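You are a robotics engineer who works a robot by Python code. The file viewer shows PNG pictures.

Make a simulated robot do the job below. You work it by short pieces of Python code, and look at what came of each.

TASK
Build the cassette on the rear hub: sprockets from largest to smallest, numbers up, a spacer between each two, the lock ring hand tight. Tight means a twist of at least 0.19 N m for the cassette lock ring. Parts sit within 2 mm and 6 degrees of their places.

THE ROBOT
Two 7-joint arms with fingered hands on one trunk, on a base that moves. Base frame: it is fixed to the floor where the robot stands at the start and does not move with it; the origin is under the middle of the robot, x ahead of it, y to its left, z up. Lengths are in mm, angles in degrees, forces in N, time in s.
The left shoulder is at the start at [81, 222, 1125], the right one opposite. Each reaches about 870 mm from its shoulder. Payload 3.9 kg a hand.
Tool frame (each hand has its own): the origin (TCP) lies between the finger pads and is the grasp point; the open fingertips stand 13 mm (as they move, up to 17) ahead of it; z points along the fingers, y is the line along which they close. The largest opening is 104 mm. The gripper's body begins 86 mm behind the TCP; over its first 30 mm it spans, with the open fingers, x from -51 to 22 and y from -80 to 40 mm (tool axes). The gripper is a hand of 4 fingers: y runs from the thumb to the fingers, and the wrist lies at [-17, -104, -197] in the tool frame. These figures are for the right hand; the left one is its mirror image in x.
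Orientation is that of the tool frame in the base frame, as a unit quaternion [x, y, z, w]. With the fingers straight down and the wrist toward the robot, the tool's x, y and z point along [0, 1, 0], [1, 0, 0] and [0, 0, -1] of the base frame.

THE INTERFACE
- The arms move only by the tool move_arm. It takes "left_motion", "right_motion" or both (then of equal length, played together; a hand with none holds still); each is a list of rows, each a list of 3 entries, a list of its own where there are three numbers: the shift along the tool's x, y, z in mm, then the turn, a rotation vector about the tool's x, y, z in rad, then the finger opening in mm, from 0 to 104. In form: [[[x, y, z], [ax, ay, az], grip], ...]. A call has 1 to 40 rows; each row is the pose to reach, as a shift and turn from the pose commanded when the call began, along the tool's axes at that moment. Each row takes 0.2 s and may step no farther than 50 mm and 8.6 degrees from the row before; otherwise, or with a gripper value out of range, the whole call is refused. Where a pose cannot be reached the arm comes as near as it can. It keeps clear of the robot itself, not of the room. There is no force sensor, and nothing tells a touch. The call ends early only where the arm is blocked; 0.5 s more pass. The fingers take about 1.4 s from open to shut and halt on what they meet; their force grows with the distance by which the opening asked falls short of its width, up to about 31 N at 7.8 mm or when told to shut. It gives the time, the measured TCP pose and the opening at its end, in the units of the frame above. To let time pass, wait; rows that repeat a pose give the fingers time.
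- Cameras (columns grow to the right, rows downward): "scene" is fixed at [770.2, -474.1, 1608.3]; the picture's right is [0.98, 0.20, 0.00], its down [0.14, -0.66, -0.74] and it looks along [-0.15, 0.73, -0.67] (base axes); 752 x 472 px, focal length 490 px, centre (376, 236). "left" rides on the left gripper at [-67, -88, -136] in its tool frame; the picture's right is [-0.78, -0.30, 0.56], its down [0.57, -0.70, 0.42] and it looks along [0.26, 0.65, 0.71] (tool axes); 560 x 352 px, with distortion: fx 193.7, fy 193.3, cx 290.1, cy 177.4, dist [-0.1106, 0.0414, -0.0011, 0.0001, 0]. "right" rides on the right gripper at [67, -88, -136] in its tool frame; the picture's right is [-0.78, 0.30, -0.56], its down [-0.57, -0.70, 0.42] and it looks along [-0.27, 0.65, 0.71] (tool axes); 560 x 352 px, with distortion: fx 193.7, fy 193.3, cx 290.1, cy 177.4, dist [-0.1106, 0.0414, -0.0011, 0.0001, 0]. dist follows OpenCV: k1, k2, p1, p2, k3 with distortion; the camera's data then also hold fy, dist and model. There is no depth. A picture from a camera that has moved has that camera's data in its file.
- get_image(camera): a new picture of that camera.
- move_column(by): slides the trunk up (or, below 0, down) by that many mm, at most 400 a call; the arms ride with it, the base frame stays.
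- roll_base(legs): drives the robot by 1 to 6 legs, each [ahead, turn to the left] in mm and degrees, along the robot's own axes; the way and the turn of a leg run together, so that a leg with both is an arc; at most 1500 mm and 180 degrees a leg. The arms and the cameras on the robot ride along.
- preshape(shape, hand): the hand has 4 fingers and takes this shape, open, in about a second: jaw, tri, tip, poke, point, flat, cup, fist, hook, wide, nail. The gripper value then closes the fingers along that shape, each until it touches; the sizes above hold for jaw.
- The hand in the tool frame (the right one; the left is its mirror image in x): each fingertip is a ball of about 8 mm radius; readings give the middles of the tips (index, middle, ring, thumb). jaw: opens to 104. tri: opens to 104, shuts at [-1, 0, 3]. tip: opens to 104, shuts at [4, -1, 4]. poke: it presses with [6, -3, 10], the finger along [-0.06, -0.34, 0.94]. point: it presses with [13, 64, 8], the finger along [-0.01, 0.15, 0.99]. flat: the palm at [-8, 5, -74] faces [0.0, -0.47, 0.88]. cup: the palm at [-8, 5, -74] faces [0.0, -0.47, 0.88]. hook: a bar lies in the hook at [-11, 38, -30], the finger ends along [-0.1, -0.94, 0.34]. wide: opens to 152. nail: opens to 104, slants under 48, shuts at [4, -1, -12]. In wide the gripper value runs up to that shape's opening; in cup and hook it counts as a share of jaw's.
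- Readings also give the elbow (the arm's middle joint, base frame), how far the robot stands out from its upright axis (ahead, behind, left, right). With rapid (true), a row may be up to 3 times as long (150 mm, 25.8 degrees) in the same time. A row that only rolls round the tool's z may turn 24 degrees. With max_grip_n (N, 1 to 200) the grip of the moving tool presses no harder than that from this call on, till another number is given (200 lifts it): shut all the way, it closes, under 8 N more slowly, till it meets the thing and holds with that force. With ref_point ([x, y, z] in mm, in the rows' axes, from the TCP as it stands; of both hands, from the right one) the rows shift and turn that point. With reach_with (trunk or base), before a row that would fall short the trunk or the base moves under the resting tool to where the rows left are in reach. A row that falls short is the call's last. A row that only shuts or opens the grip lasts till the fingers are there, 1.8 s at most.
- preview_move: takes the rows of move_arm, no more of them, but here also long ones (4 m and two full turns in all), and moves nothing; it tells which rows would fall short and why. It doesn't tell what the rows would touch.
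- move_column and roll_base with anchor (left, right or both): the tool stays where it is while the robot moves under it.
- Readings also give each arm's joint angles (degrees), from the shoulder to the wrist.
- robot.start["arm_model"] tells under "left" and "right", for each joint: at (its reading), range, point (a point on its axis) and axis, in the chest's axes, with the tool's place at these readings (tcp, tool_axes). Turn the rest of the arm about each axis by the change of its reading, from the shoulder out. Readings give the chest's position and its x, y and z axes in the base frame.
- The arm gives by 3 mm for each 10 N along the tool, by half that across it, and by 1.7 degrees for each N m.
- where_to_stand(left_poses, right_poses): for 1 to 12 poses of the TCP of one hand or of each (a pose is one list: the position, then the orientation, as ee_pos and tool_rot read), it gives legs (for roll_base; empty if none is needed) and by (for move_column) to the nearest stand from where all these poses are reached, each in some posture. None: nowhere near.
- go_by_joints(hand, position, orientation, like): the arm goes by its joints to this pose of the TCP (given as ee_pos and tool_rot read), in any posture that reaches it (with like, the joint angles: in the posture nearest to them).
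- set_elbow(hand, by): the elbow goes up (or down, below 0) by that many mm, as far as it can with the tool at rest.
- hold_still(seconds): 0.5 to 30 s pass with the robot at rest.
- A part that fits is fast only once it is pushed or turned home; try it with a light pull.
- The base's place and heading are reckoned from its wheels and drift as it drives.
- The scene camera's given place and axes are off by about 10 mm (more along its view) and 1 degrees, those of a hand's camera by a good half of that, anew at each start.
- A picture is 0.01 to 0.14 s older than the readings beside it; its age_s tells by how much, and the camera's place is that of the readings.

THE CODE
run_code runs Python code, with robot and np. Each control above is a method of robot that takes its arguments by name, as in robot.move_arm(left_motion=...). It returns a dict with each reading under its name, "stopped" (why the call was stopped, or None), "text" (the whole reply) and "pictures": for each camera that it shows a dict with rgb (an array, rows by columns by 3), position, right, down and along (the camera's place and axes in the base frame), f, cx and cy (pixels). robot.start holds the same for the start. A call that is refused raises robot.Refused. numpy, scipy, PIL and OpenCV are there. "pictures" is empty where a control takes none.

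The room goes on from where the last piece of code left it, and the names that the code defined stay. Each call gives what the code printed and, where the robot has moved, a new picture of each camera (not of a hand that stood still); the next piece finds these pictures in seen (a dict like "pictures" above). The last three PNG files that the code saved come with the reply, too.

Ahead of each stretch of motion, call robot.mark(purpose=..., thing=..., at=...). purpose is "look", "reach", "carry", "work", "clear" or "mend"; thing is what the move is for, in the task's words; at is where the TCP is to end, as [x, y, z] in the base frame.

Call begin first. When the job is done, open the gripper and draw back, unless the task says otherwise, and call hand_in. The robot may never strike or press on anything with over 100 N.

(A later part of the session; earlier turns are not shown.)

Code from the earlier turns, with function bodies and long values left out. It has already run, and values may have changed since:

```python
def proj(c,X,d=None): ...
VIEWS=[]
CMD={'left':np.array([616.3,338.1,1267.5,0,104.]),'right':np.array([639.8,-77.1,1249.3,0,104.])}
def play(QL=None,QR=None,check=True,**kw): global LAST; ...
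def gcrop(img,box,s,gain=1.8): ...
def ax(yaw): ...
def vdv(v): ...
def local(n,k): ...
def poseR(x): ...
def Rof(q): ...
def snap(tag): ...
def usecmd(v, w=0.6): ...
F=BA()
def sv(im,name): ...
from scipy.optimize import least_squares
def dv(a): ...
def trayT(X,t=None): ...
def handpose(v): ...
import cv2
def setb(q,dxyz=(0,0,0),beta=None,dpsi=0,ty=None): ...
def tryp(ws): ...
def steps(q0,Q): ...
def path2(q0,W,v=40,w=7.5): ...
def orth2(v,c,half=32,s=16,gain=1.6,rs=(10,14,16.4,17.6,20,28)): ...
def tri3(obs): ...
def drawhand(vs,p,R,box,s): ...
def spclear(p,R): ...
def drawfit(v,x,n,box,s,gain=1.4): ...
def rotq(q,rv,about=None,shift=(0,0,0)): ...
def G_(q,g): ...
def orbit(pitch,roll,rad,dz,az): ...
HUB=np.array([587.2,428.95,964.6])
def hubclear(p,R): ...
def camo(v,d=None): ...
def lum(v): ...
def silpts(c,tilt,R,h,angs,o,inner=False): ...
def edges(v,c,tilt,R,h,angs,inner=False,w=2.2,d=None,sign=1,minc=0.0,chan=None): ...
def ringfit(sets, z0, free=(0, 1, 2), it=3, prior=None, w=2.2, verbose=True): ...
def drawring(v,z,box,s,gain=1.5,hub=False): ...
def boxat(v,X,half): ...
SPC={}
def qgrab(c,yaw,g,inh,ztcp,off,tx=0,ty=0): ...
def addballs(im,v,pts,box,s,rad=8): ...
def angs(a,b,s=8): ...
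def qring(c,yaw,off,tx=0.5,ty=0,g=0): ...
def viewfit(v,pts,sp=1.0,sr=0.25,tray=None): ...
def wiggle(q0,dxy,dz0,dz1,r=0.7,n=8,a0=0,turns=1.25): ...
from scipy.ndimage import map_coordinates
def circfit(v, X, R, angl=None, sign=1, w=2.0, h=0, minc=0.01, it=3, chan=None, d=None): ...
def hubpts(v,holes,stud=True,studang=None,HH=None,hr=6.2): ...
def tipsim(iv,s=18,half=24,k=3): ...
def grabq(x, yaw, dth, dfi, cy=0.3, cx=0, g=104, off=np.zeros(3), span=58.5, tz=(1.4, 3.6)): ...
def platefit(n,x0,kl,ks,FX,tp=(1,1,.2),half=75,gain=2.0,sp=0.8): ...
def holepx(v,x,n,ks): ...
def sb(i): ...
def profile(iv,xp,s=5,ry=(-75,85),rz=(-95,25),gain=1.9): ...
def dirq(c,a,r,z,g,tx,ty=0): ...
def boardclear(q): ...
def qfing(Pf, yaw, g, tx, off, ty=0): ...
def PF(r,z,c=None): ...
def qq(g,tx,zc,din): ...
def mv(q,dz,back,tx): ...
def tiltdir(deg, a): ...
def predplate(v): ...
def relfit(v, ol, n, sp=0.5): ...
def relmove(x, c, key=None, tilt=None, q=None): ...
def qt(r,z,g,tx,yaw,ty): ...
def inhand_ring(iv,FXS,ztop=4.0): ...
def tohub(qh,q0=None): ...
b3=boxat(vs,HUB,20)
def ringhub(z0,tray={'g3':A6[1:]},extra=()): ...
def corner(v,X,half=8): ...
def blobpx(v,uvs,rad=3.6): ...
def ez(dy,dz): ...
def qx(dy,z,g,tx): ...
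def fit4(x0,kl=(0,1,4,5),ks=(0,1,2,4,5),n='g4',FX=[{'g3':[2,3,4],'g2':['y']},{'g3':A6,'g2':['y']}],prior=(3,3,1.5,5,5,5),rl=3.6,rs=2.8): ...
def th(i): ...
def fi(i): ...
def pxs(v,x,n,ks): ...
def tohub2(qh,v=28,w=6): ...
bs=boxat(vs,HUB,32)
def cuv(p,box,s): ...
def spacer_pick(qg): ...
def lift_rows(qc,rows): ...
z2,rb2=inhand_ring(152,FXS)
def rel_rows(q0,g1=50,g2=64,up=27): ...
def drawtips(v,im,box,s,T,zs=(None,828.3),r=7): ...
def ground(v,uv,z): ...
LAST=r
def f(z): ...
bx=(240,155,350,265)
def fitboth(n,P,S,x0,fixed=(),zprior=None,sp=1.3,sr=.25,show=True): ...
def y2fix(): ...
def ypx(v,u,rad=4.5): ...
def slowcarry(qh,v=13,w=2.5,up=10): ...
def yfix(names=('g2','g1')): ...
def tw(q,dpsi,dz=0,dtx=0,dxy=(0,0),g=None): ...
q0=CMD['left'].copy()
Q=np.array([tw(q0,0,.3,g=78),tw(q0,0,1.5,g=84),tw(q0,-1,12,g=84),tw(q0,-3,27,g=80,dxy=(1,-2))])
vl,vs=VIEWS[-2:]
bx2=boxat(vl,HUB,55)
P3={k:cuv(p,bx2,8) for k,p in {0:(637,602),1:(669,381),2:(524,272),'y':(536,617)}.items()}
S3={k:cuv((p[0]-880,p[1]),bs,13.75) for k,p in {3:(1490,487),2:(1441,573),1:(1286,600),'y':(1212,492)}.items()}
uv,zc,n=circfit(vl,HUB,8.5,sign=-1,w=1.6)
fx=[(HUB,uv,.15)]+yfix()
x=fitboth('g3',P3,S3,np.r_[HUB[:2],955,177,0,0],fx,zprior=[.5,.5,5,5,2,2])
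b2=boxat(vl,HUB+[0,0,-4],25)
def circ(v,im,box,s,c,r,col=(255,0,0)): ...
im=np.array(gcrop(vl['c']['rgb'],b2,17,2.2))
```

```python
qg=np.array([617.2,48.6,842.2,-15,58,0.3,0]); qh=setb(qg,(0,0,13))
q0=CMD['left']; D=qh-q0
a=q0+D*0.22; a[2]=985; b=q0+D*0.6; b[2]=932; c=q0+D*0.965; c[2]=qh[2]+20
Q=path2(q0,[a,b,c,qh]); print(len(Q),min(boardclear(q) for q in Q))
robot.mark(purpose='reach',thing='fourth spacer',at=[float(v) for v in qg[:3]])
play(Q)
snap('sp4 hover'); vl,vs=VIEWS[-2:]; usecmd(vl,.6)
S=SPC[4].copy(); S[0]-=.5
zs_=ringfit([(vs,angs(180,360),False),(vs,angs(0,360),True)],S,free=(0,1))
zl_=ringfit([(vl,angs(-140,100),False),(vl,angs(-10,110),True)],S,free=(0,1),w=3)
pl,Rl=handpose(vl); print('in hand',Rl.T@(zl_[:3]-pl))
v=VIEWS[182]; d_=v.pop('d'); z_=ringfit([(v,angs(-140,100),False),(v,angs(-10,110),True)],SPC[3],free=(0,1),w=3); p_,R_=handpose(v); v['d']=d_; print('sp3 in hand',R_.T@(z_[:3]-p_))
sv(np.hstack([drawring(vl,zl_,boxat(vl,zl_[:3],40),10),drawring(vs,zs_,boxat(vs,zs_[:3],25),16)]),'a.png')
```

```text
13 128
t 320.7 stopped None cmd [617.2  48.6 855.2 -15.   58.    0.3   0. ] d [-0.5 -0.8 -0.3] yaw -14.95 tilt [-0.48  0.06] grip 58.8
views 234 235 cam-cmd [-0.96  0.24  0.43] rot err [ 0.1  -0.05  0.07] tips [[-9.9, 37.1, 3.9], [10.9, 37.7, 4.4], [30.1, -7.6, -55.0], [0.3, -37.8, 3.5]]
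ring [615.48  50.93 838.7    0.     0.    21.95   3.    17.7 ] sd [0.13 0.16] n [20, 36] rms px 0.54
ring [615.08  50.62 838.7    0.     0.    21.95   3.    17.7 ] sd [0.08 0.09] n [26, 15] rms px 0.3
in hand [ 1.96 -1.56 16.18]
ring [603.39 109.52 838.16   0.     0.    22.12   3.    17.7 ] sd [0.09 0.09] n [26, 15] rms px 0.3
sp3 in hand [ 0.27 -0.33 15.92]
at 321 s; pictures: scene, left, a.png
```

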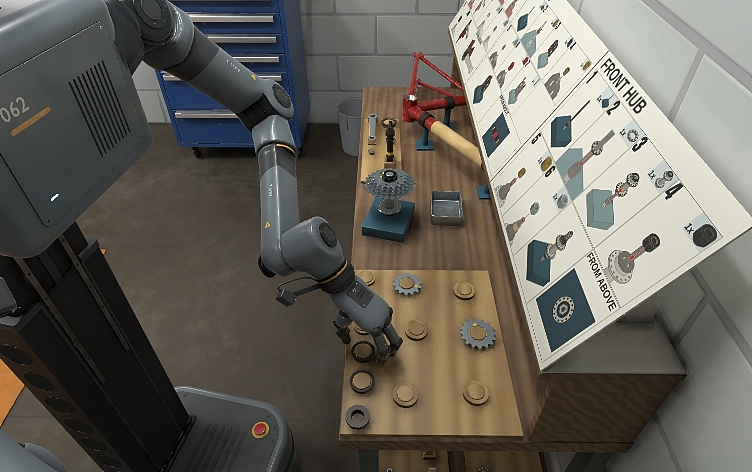

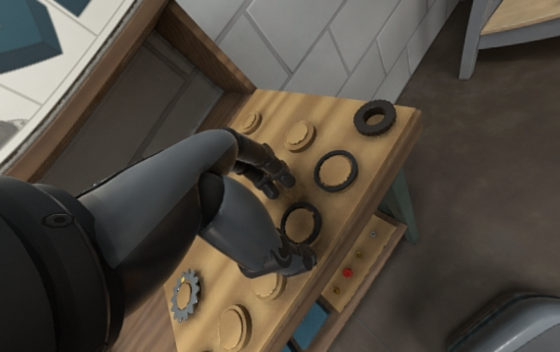

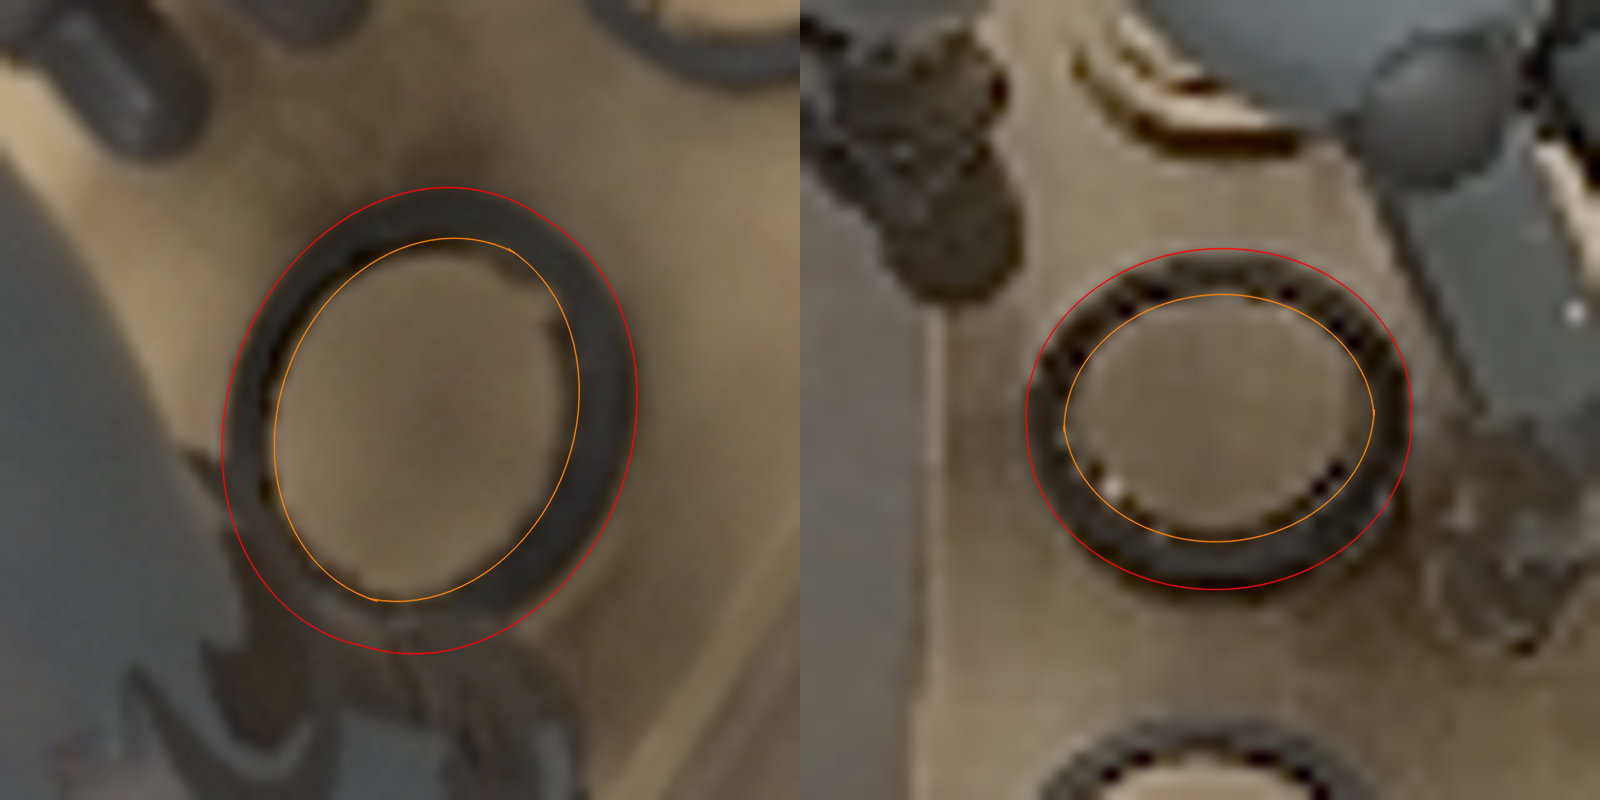

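```python
xh,yh=ax(-15)
qg=setb(qg,xh*1.5+yh*-0.7)
qc=spacer_pick(qg)
if 32<LAST['left_grip_width']<40:
    robot.mark(purpose='carry',thing='fourth spacer',at=[590.0,425.5,967.0])
    play(lift_rows(qc,[(1,.4),(1.8,.9),(1.8,1.3),(1.8,3),(1.8,7),(1.8,13)]),max_grip_n=5)
snap('sp4 lifted'); vl,vs=VIEWS[-2:]; usecmd(vl,.6)
FXS=[{'g1':['y']},{'g1':['y'],'g2':['y']}]
z,rb=inhand_ring(len(VIEWS)-2,FXS)
b6=(262,185,332,255)
sv(np.hstack([drawring(vl,z,b6,11),drawring(vs,z,boxat(vs,z[:3],24),16.05)[:770]]),'a.png')
sv(np.hstack([np.array(gcrop(VIEWS[i]['c']['rgb'],b6,8,2)) for i in (152,184,len(VIEWS)-2)]),'b.png')
```

```text
t 323.0 stopped None cmd [616.91  50.23 842.2  -15.     0.     0.3    0.  ] d [ 0.59 -0.93 -0.1 ] yaw -14.95 tilt [-0.34 -0.12] grip 35.6
tips [[-8.9, 23.2, 3.5], [9.7, 21.2, 3.6], [30.1, -7.6, -55.0], [0.2, -33.1, 3.5]]
t 324.6 stopped None cmd [618.65  49.76 855.2  -15.     0.     0.3    0.  ] d [0.55 1.34 0.1 ] yaw -14.95 tilt [-0.34 -0.12] grip 33.6
views 236 237 cam-cmd [-1.61 -0.44  0.56] rot err [ 0.05 -0.18  0.01] tips [[-8.9, 23.2, 3.5], [11.7, 21.8, 3.7], [30.1, -6.5, -59.9], [0.0, -32.5, 2.6]]
ring [616.54  51.26 851.75   2.98  -1.43  21.7    2.5   17.5 ] sd [0.25 0.14 0.24 0.84 0.84] n [10, 19, 15, 18] rms px 0.35
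236 in hand [ 0.63 -1.32  3.58] normal [-3.33 -0.96]
at 325 s; pictures: scene, left, a.png, b.png
```

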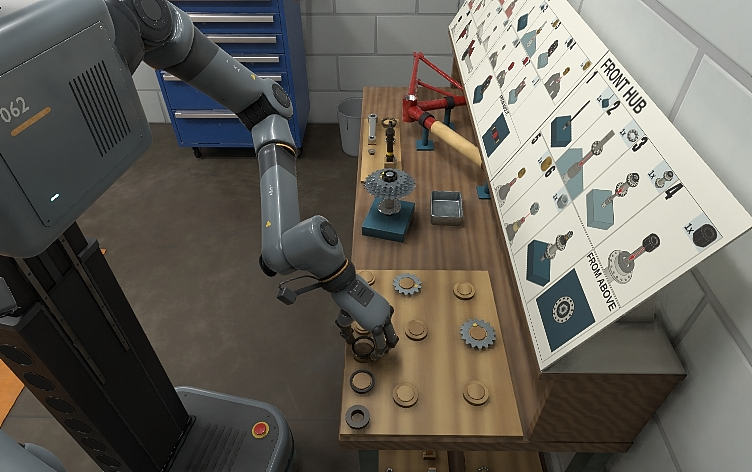

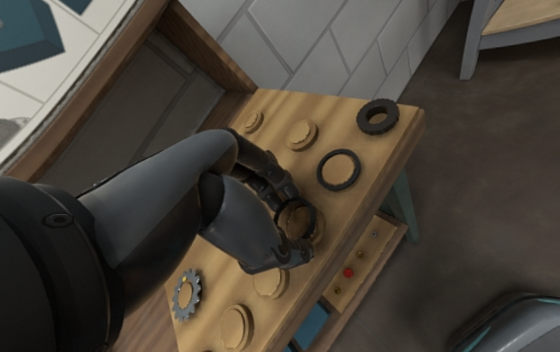

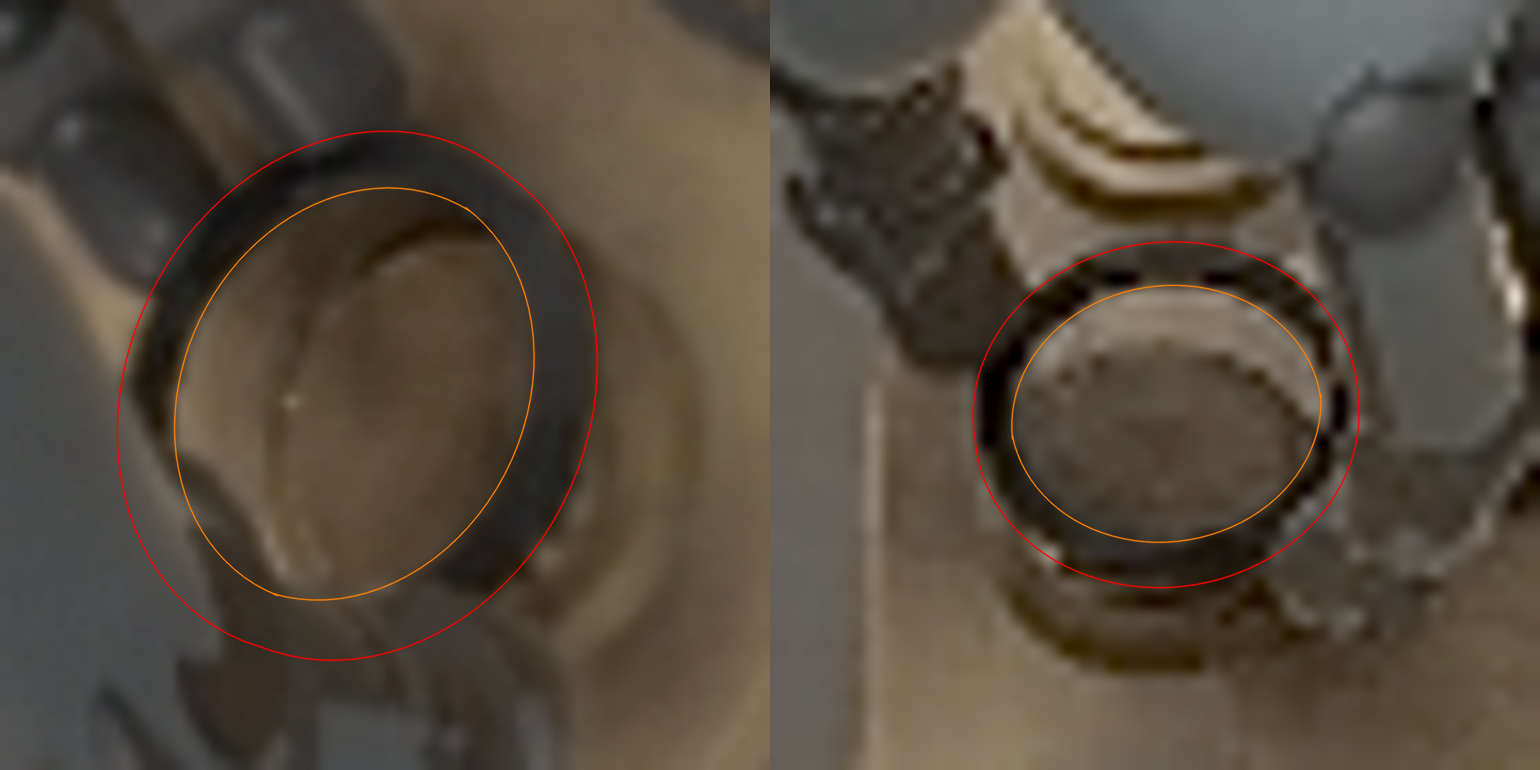

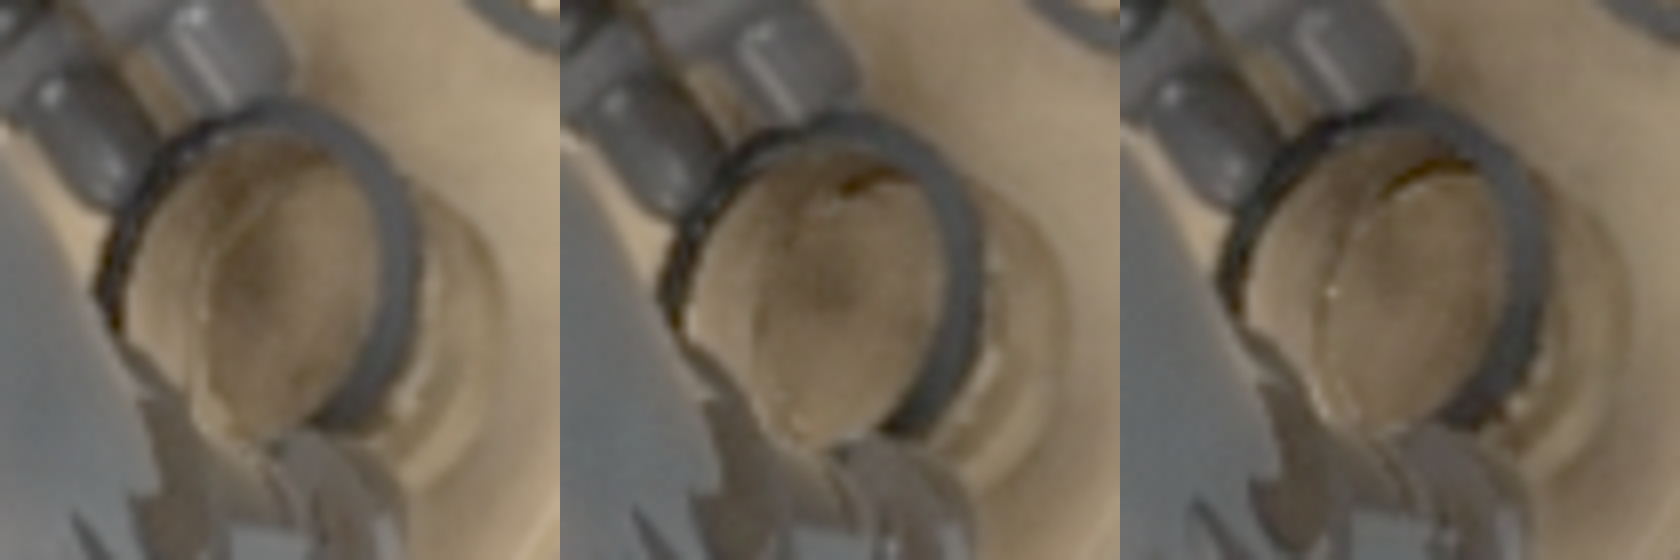

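```python
qh=np.array([589.1,426.3,972.8,-15,0,.8,-1.5]); qh[:3]-=Rof(qh)@(rb-rb2); print(qh)
Q=tohub2(qh,v=26); print(len(Q))
play(Q,max_grip_n=5)
snap('sp4 hub hover'); vl,vs=VIEWS[-2:]; usecmd(vl,.6)
zz=ringhub(z,tray={'g2':['y'],'g1':['y']})
b2=(268,192,328,252)
sv(np.hstack([np.array(gcrop(VIEWS[i]['c']['rgb'],b2,9,1.9)) for i in (154,186,len(VIEWS)-2)]),'b.png')
```

```text
[588.65 426.93 973.45 -15.     0.     0.8   -1.5 ]
19
t 328.9 stopped None cmd [588.65 426.93 973.45 -15.     0.     0.8   -1.5 ] d [-0.15  0.77  0.95] yaw -14.96 tilt [-1.   -0.77] grip 34.2
views 238 239 cam-cmd [-0.59  0.74  1.01] rot err [0.04 0.4  0.08] tips [[-8.9, 23.2, 3.5], [11.7, 21.8, 3.7], [29.9, -5.8, -60.5], [0.0, -32.5, 2.6]]
view err [-1.38 -0.07 -0.29 -0.02  0.01  0.16] res [-0.3  0.   0.4  1.1  0.4 -1.4]
true-cmd [-0.34  1.07  1.04]
pred [587.14 428.91 970.92]
ring [586.77 429.02 970.81   1.12  -0.72  21.7    2.5   17.5 ] sd [0.47 0.1  0.41 1.14 1.1 ] n [9, 10, 9, 14] rms px 0.21
offset [-0.43  0.07  6.21] in hand [ 0.64 -1.7   3.7 ]
at 329 s; pictures: scene, left, a.png, b.png
```

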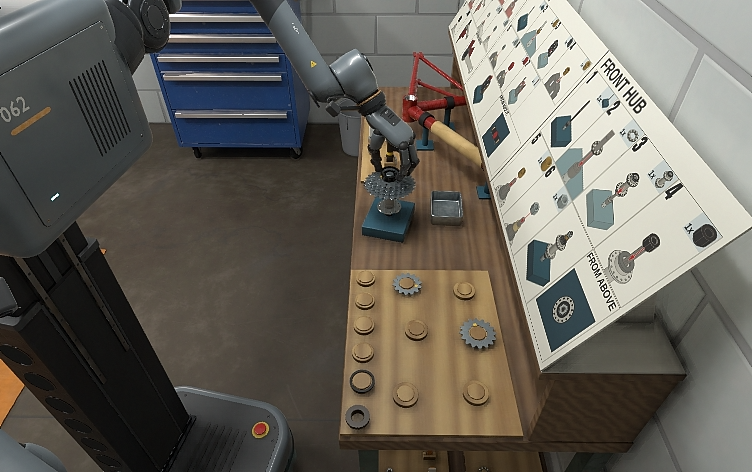

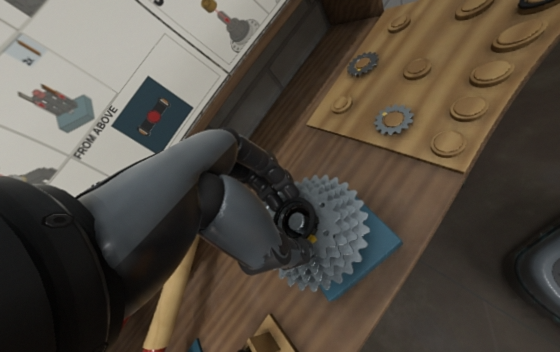

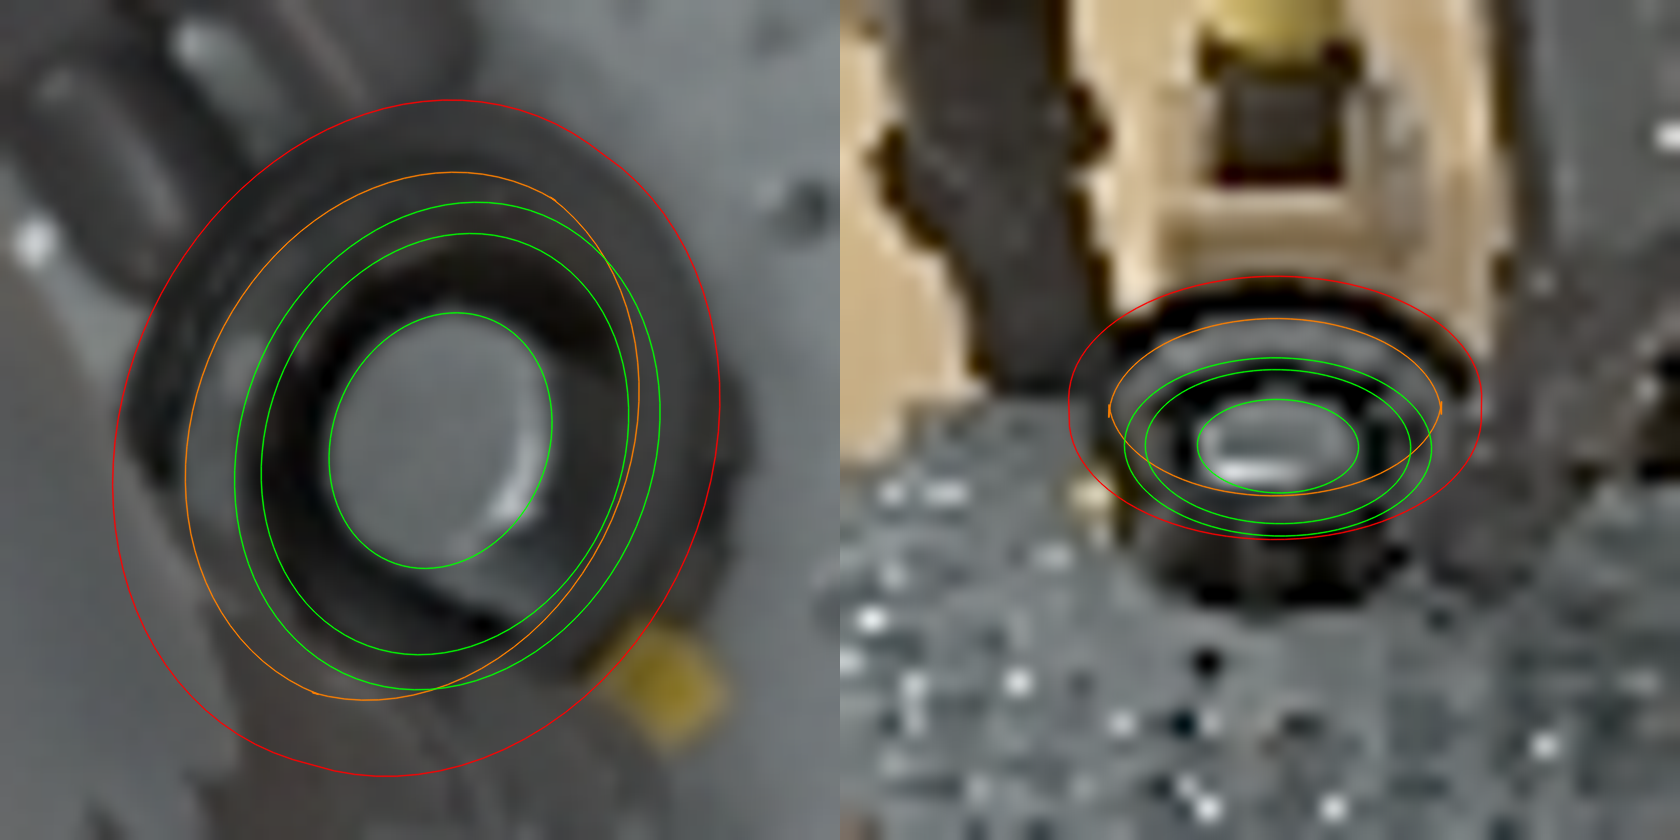

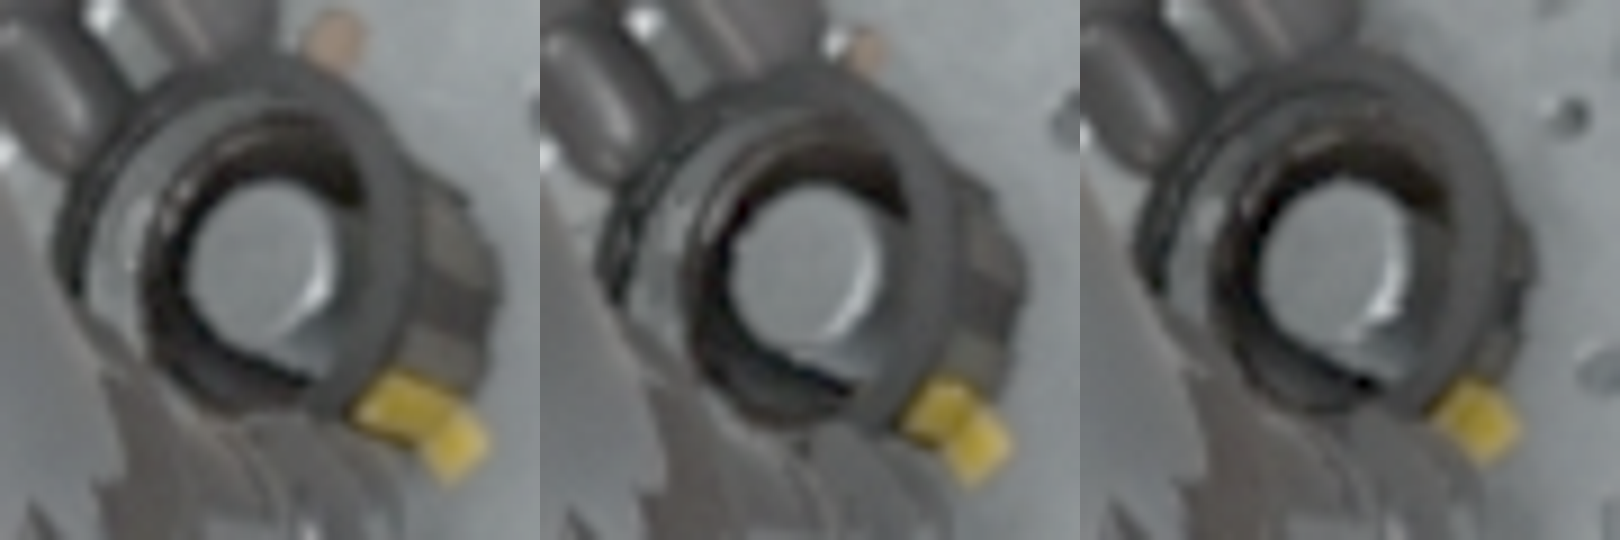

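```python
play(wiggle(CMD['left'],(0.3,0.25),-4.3,-7.2,r=.55,n=6,turns=1.1),max_grip_n=5)
snap('sp4 on'); vl,vs=VIEWS[-2:]; usecmd(vl,.6)
zz=ringhub(z,tray={'g2':['y'],'g1':['y']})
sv(np.hstack([np.array(gcrop(VIEWS[i]['c']['rgb'],b2,14,1.9)) for i in (188,len(VIEWS)-2)]),'b.png')
```

```text
t 331.0 stopped None cmd [588.95 427.18 966.25 -15.     0.     0.8   -1.5 ] d [0.45 1.12 1.85] yaw -14.96 tilt [-0.65 -1.22] grip 34.7
views 240 241 cam-cmd [-0.1  -0.18  0.99] rot err [-0.3   0.01  0.01] tips [[-8.9, 23.2, 3.5], [11.1, 20.8, 3.7], [29.9, -5.8, -60.5], [0.0, -32.5, 2.6]]
view err [-2.   -0.13 -0.47  0.04  0.03  0.17] res [-0.3  0.1  0.4  1.   0.5 -1.6]
true-cmd [0.17 1.17 1.71]
pred [587.96 429.23 964.37]
ring [589.76 429.61 961.86   1.89  -1.07  21.7    2.5   17.5 ] sd [0.6  0.12 0.69 1.29 0.98] n [11, 9, 9, 13] rms px 0.47
offset [ 2.56  0.66 -2.74] in hand [1.53 0.34 6.06]
at 331 s; pictures: scene, left, a.png, b.png
```

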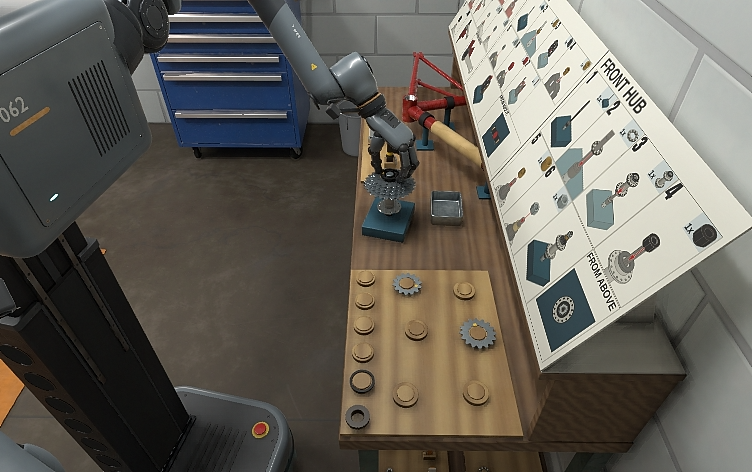

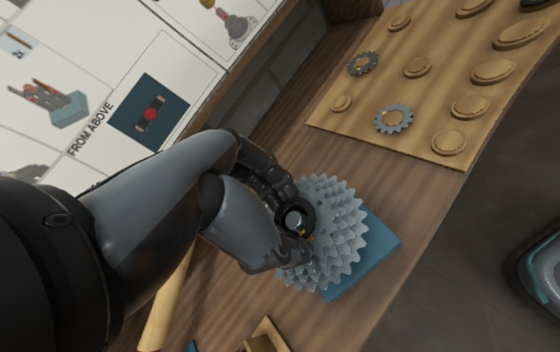

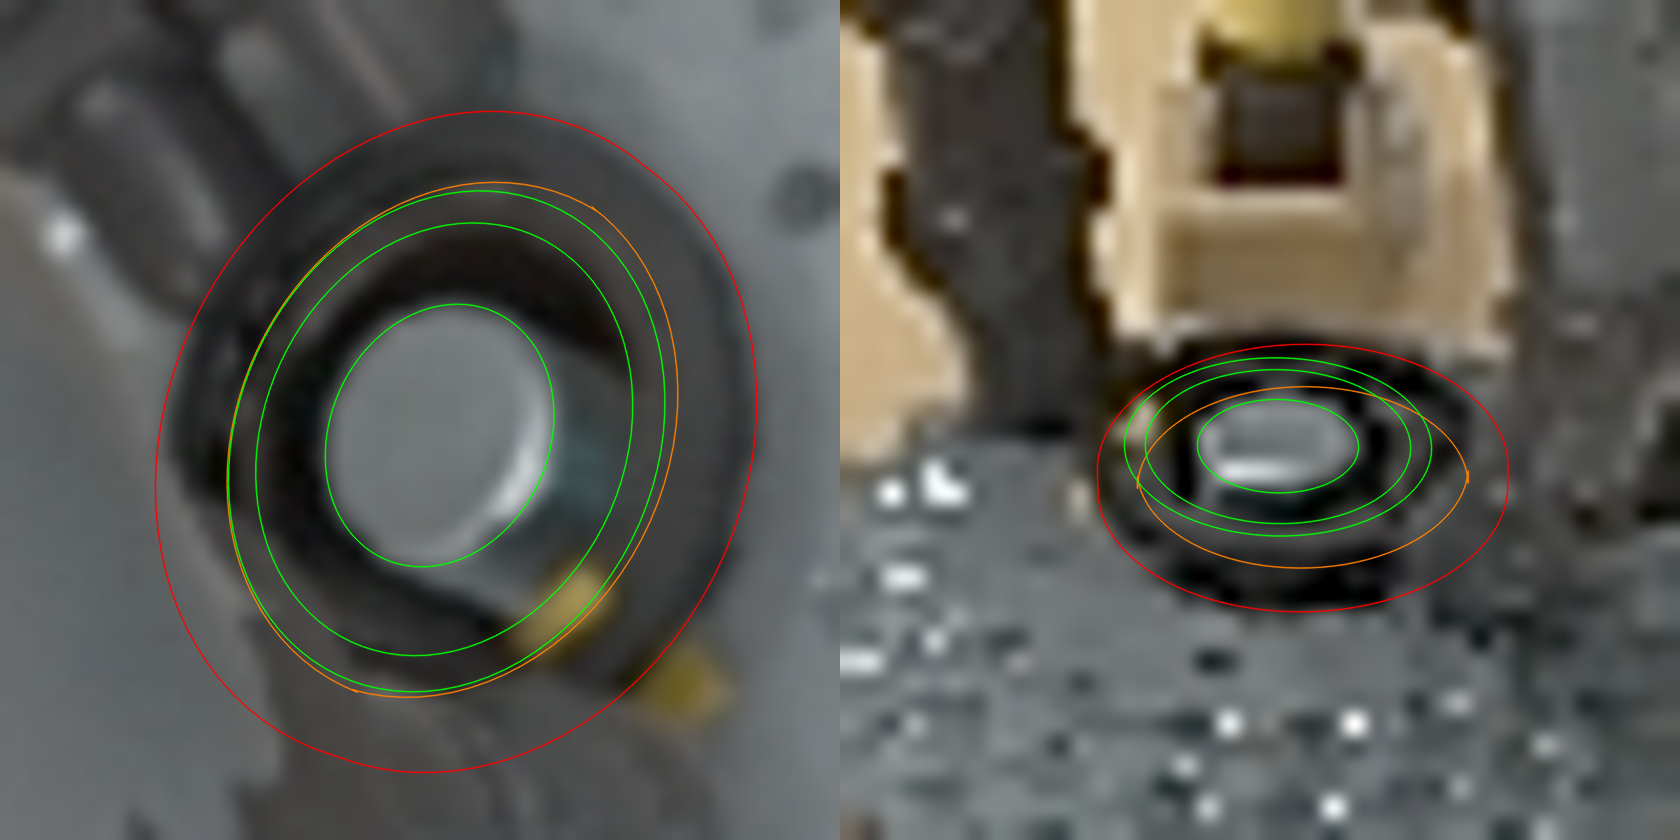

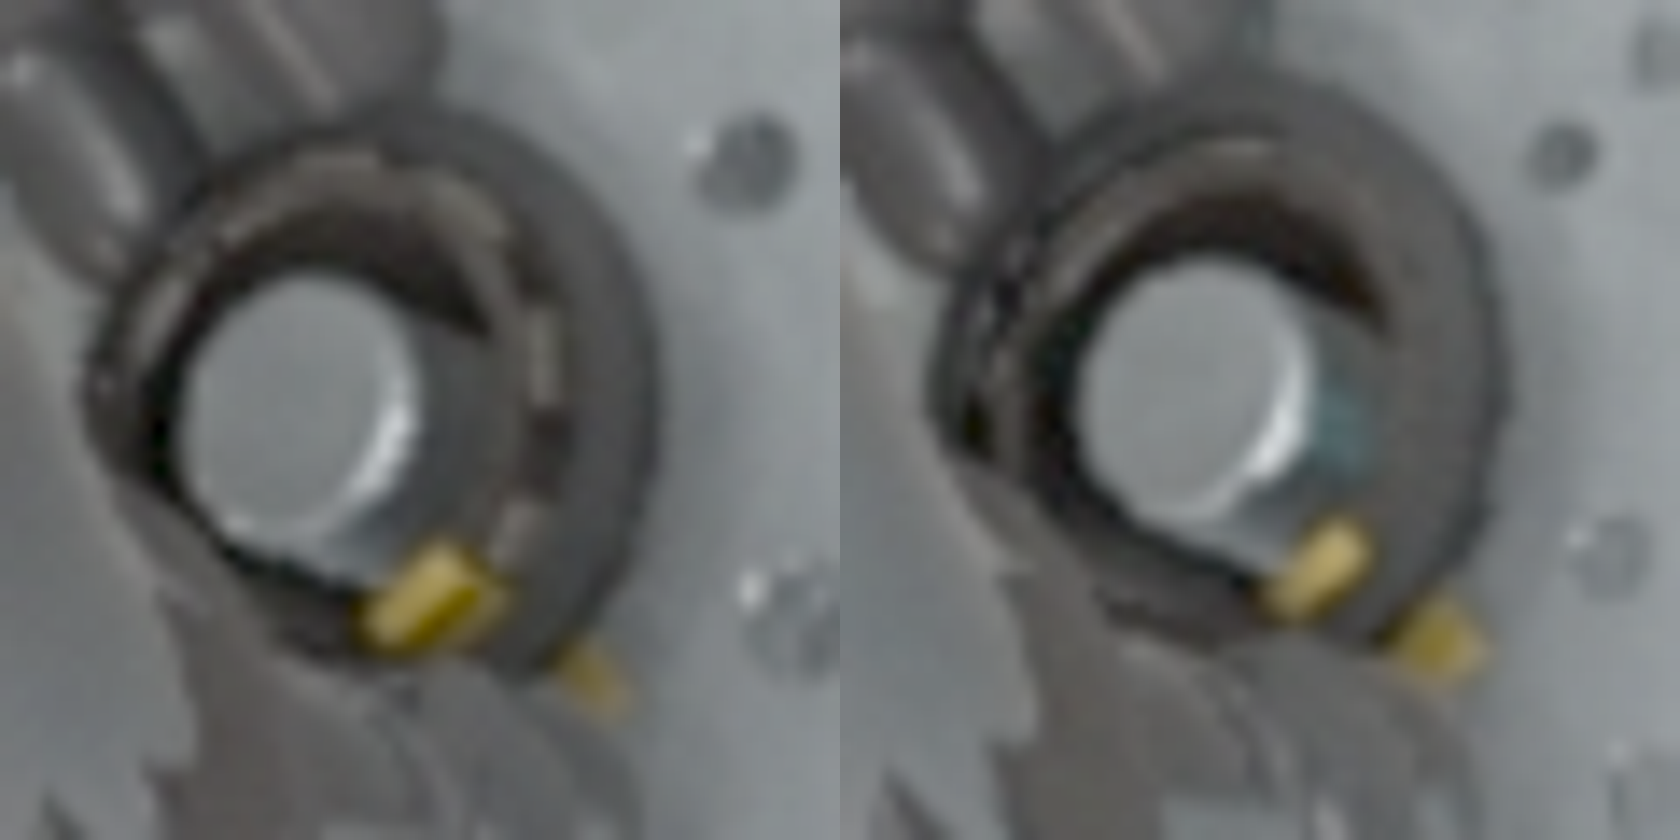

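```python
q0=CMD['left'].copy()
Q=rel_rows(q0); Q[0,2]+=0.6
robot.mark(purpose='clear',thing='fourth spacer',at=[float(v) for v in Q[-1][:3]])
play(Q,max_grip_n=5)
snap('sp4 released'); vl,vs=VIEWS[-2:]; usecmd(vl,.6)
def showhub(zt=None,half=28):
    uv,zc,n=circfit(vl,HUB,8.5,sign=-1,w=2.6); vl.pop('d',None); viewfit(vl,[(HUB,uv,.15)])
    b2=boxat(vl,HUB+[0,0,-3],half); s=int(840/(2*half))
    im=np.array(gcrop(vl['c']['rgb'],b2,s,2.0)); im2=np.array(gcrop(vs['c']['rgb'],b3,21,1.5))
    if zt is not None:
        for v,i_,b_,s_ in ((vl,im,b2,s),(vs,im2,b3,21)):
            for z_ in zt: circ(v,i_,b_,s_,np.r_[HUB[:2],z_],21.7)
    sv(np.hstack([im[:840],im2[:840]]),'a.png')
showhub((954.5,957.5))
c2=trayT(F['g2']); c1=trayT(F['g1']); print(c2,c1)
for nm in ('2','1'):
    d=F['y'+nm]-F['g'+nm]; print(np.degrees(np.arctan2(d[1],d[0])))
sv(np.vstack([np.hstack([orth2(VIEWS[220],c2,half=42,s=9,gain=2.2,rs=(16.4,29.5,34)),orth2(vs,c2,half=42,s=9,gain=1.2,rs=(16.4,29.5,34))])]),'b.png')
```

```text
t 333.3 stopped None cmd [589.95 426.18 993.25 -15.    64.     0.8   -1.5 ] d [-0.45 -0.68 -0.65] yaw -14.96 tilt [-0.83 -1.36] grip 65.3
views 242 243 cam-cmd [-1.38 -0.45  0.41] rot err [-0.2  -0.12  0.02] tips [[-10.0, 40.0, 4.0], [11.3, 40.6, 3.6], [29.3, -6.6, -53.7], [-0.4, -40.6, 2.8]]
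view err [-0.53 -0.01  0.04  0.   -0.11  0.03] res [-0.1 -0. ]
[816.76 135.11 838.14] [665.34 230.01 838.14]
111.05917887302529
-8.29673637179657
at 333 s; pictures: scene, left, a.png, b.png
```

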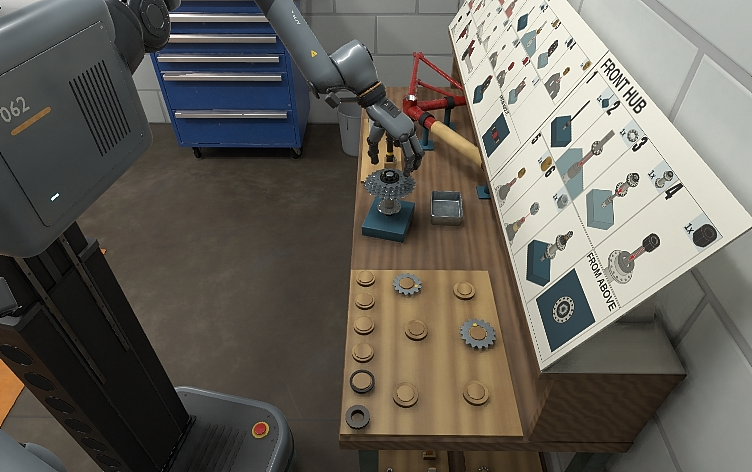

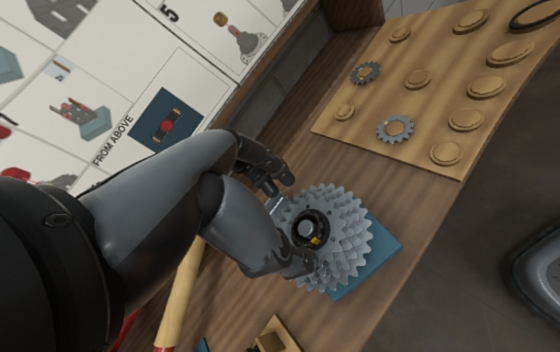

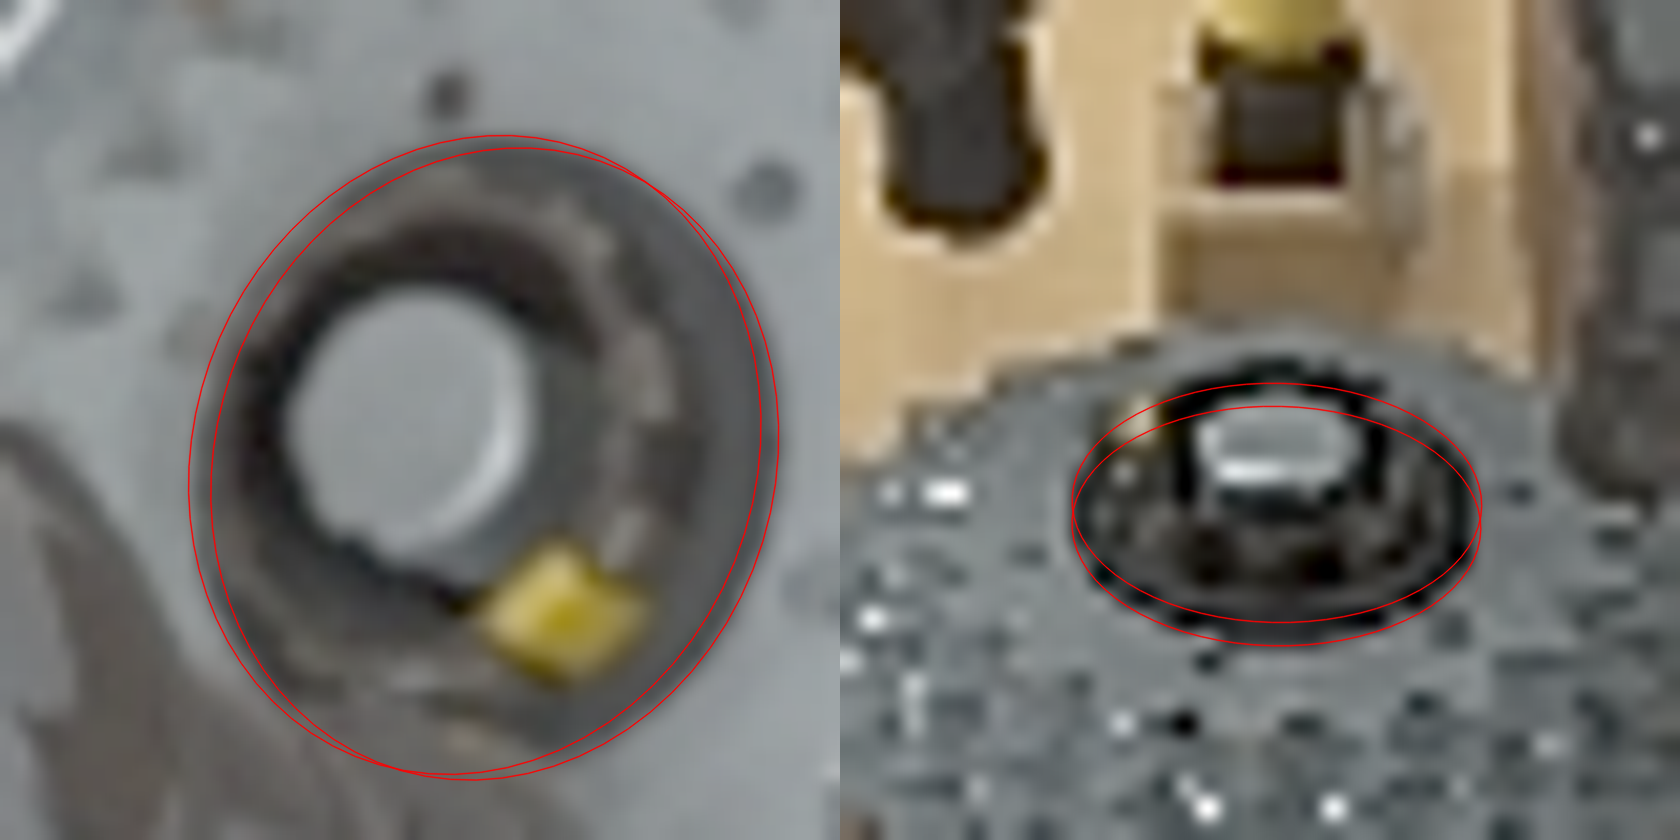

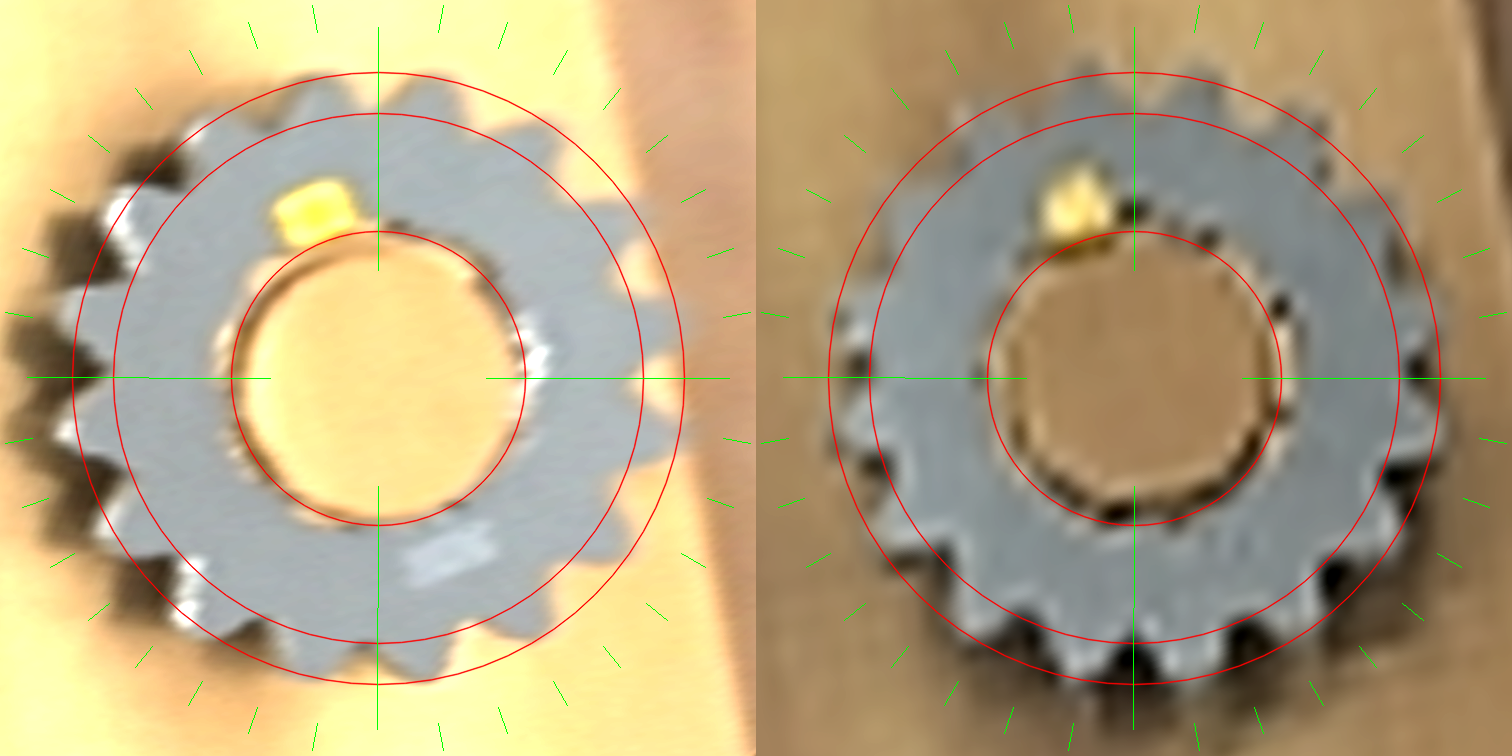

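```python
NT={'g2':16,'g1':14,'g3':18}
TP={'g2':[29.0,34.4,1.2,4.6],'g1':[25.0,30.4,1.2,4.6],'g3':[33.1,38.5,1.2,4.6]}
def outline(n,tp=None):
    # points, outward normals and angle (from the key) on the tooth flanks, tips and roots
    Rr,Rt,wt,wb=TP[n] if tp is None else tp; N=NT[n]; P=[];Nn=[];A=[]
    for i in range(N):
        a=90+(i+.5)*360/N; e=dv(a); t=dv(a+90)
        for sg in (1,-1):
            p0=np.sqrt(Rr**2-wb**2)*e+sg*wb*t; p1=Rt*e+sg*wt*t; d=(p1-p0)/np.linalg.norm(p1-p0); nn=np.array([d[1],-d[0],0])*-sg
            if nn@t*sg<0: nn=-nn
            for u in (.3,.55,.8): P.append(p0+u*(p1-p0)); Nn.append(nn); A.append(a)
    return np.array(P),np.array(Nn),np.array(A)
def blue(v):
    if 'blue' not in v:
        im=cv2.GaussianBlur(v['c']['rgb'].astype('f4'),(0,0),.5); v['blue']=np.log((im[...,2]+8)/(im[...,0]+8))
    return v['blue']
def toothedges(v,x,n,rng,w=1.6,tp=None,chan='blue',minc=.03):
    P,Nn,A=outline(n,tp); R=poseR(x); d=v.get('d',vdv(v)); I=blue(v) if chan=='blue' else np.log(lum(v)+8)*chan
    m=((A+x[3]-rng[0])%360)<=(rng[1]-rng[0]); idx=np.where(m)[0]
    W=x[:3]+P[idx]@R.T; T=np.cross([0,0,1],Nn[idx])@R.T
    uv=proj(v['c'],W,d); tt=proj(v['c'],W+.1*T,d)-uv; nn=np.c_[tt[:,1],-tt[:,0]]; nn/=np.linalg.norm(nn,axis=1)[:,None]
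    o=proj(v['c'],W+.1*Nn[idx]@R.T,d)-uv; nn*=np.sign((nn*o).sum(1))[:,None]
    s=np.arange(-w-.5,w+.51,.1); E=[]
    for i,u,q in zip(idx,uv,nn):
        pr=map_coordinates(I,[u[1]+s*q[1],u[0]+s*q[0]],order=3,mode='nearest',prefilter=False); g=pr[:-10]-pr[10:]; j=np.argmax(g)
        if g[j]>minc and 0<j<len(g)-1: E.append((i,u+s[j+5]*q,q))
    return E
def toothfit(n,sets,x0,prior,shape=False,it=3,marks=(),w=1.8,verbose=True):
    x=np.array(x0,float); tp=np.array(TP[n],float)
    for k in range(it):
        E=[toothedges(s[0],x,n,s[1],w=w if k==0 else 1.1,tp=tp,chan=s[2] if len(s)>2 else 'blue') for s in sets]
        def f(z):
            P=outline(n,z[6:] if shape else tp)[0]; R=poseR(z); r=[]
            for s,e in zip(sets,E):
                if e: r.append(np.einsum('ij,ij->i',proj(s[0]['c'],z[:3]+P[[a[0] for a in e]]@R.T,s[0].get('d',vdv(s[0])))-np.array([a[1] for a in e]),np.array([a[2] for a in e]))/.35)
            for v,u in marks: r.append((proj(v['c'],z[:3]+R@local(n,'y'),v.get('d',vdv(v)))[0]-u)/.25)
            r.append((z[:6]-x0)/np.array(prior))
            if shape: r.append((z[6:]-TP[n])/np.array([.01,.01,1,1]))
            return np.concatenate(r)
        s_=least_squares(f,np.r_[x,tp] if shape else x,loss='soft_l1'); x=s_.x[:6]
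        if shape: tp=s_.x[6:]
    sd=np.sqrt(np.diag(np.linalg.pinv(s_.jac.T@s_.jac)))
    if verbose: print('teeth',x,'sd',sd[:6],'n',[len(e) for e in E],'rms',round(.35*np.sqrt(np.mean(s_.fun**2)),2),tp if shape else '')
    return x
def drawteeth(v,x,n,box,s,gain=1.8):
    im=np.array(gcrop(v['c']['rgb'],box,s,gain)); d=v.get('d',vdv(v)); Rr,Rt,wt,wb=TP[n]; N=NT[n]; P=[]
    for i in range(N):
        a=90+(i+.5)*360/N; e=dv(a); t=dv(a+90); b=np.sqrt(Rr**2-wb**2)
        P+=[b*e-wb*t,Rt*e-wt*t,Rt*e+wt*t,b*e+wb*t]
    for Q in (P+P[:1],[16.4*dv(a) for a in range(0,361,6)],[local(n,'y')+2*dv(a) for a in range(0,361,30)]):
        uv=proj(v['c'],x[:3]+np.array(Q)@poseR(x).T,d); cv2.polylines(im,[(((uv+0.5-box[:2])*s)*16).astype(np.int32)],False,(255,0,0),1,cv2.LINE_AA,4)
    return im
X2=np.r_[c2,111.8,0,0]; X1=np.r_[c1,-8.3,0,0]
for v in (VIEWS[220],VIEWS[224],vs): xx=toothfit('g2',[(v,(0,360))],X2,[3,3,.01,5,.01,.01],shape=True)
X2=xx
for v in (VIEWS[234],VIEWS[226],vs): xx=toothfit('g1',[(v,(0,360))],X1,[3,3,.01,5,.01,.01],shape=True)
X1=xx
v=VIEWS[220]; x_=toothfit('g2',[(v,(0,360))],X2,[3,3,.01,5,.01,.01])
sv(np.hstack([drawteeth(v,x_,'g2',boxat(v,c2,48),8),drawteeth(vs,X1,'g1',boxat(vs,c1,24),16,1.2)]),'a.png')
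```

```text
teeth [816.01 134.83 838.14 112.02   0.    -0.  ] sd [0.1  0.08 0.01 0.12 0.01 0.01] n [76] rms 0.39 [29.   34.4   1.75  4.7 ]
teeth [815.95 134.96 838.14 112.13   0.    -0.  ] sd [0.1  0.07 0.01 0.13 0.01 0.01] n [79] rms 0.38 [29.   34.4   1.69  4.93]
teeth [817.34 135.49 838.14 111.93   0.     0.  ] sd [0.14 0.14 0.01 0.22 0.01 0.01] n [96] rms 0.3 [29.   34.4   2.35  5.68]
teeth [664.71 229.29 838.14  -7.05  -0.    -0.  ] sd [0.16 0.15 0.01 0.23 0.01 0.01] n [69] rms 0.4 [25.   30.4   2.63  4.37]
teeth [664.67 230.95 838.14  -7.9    0.    -0.  ] sd [0.09 0.08 0.01 0.16 0.01 0.01] n [84] rms 0.26 [25.   30.4   2.48  5.94]
teeth [666.07 229.85 838.14  -7.59   0.     0.  ] sd [0.16 0.19 0.01 0.35 0.01 0.01] n [84] rms 0.32 [25.   30.4   2.09  7.12]
teeth [816.1  134.67 838.15 112.28   0.    -0.  ] sd [0.1  0.06 0.01 0.11 0.01 0.01] n [68] rms 0.34
at 333 s; pictures: a.png
```

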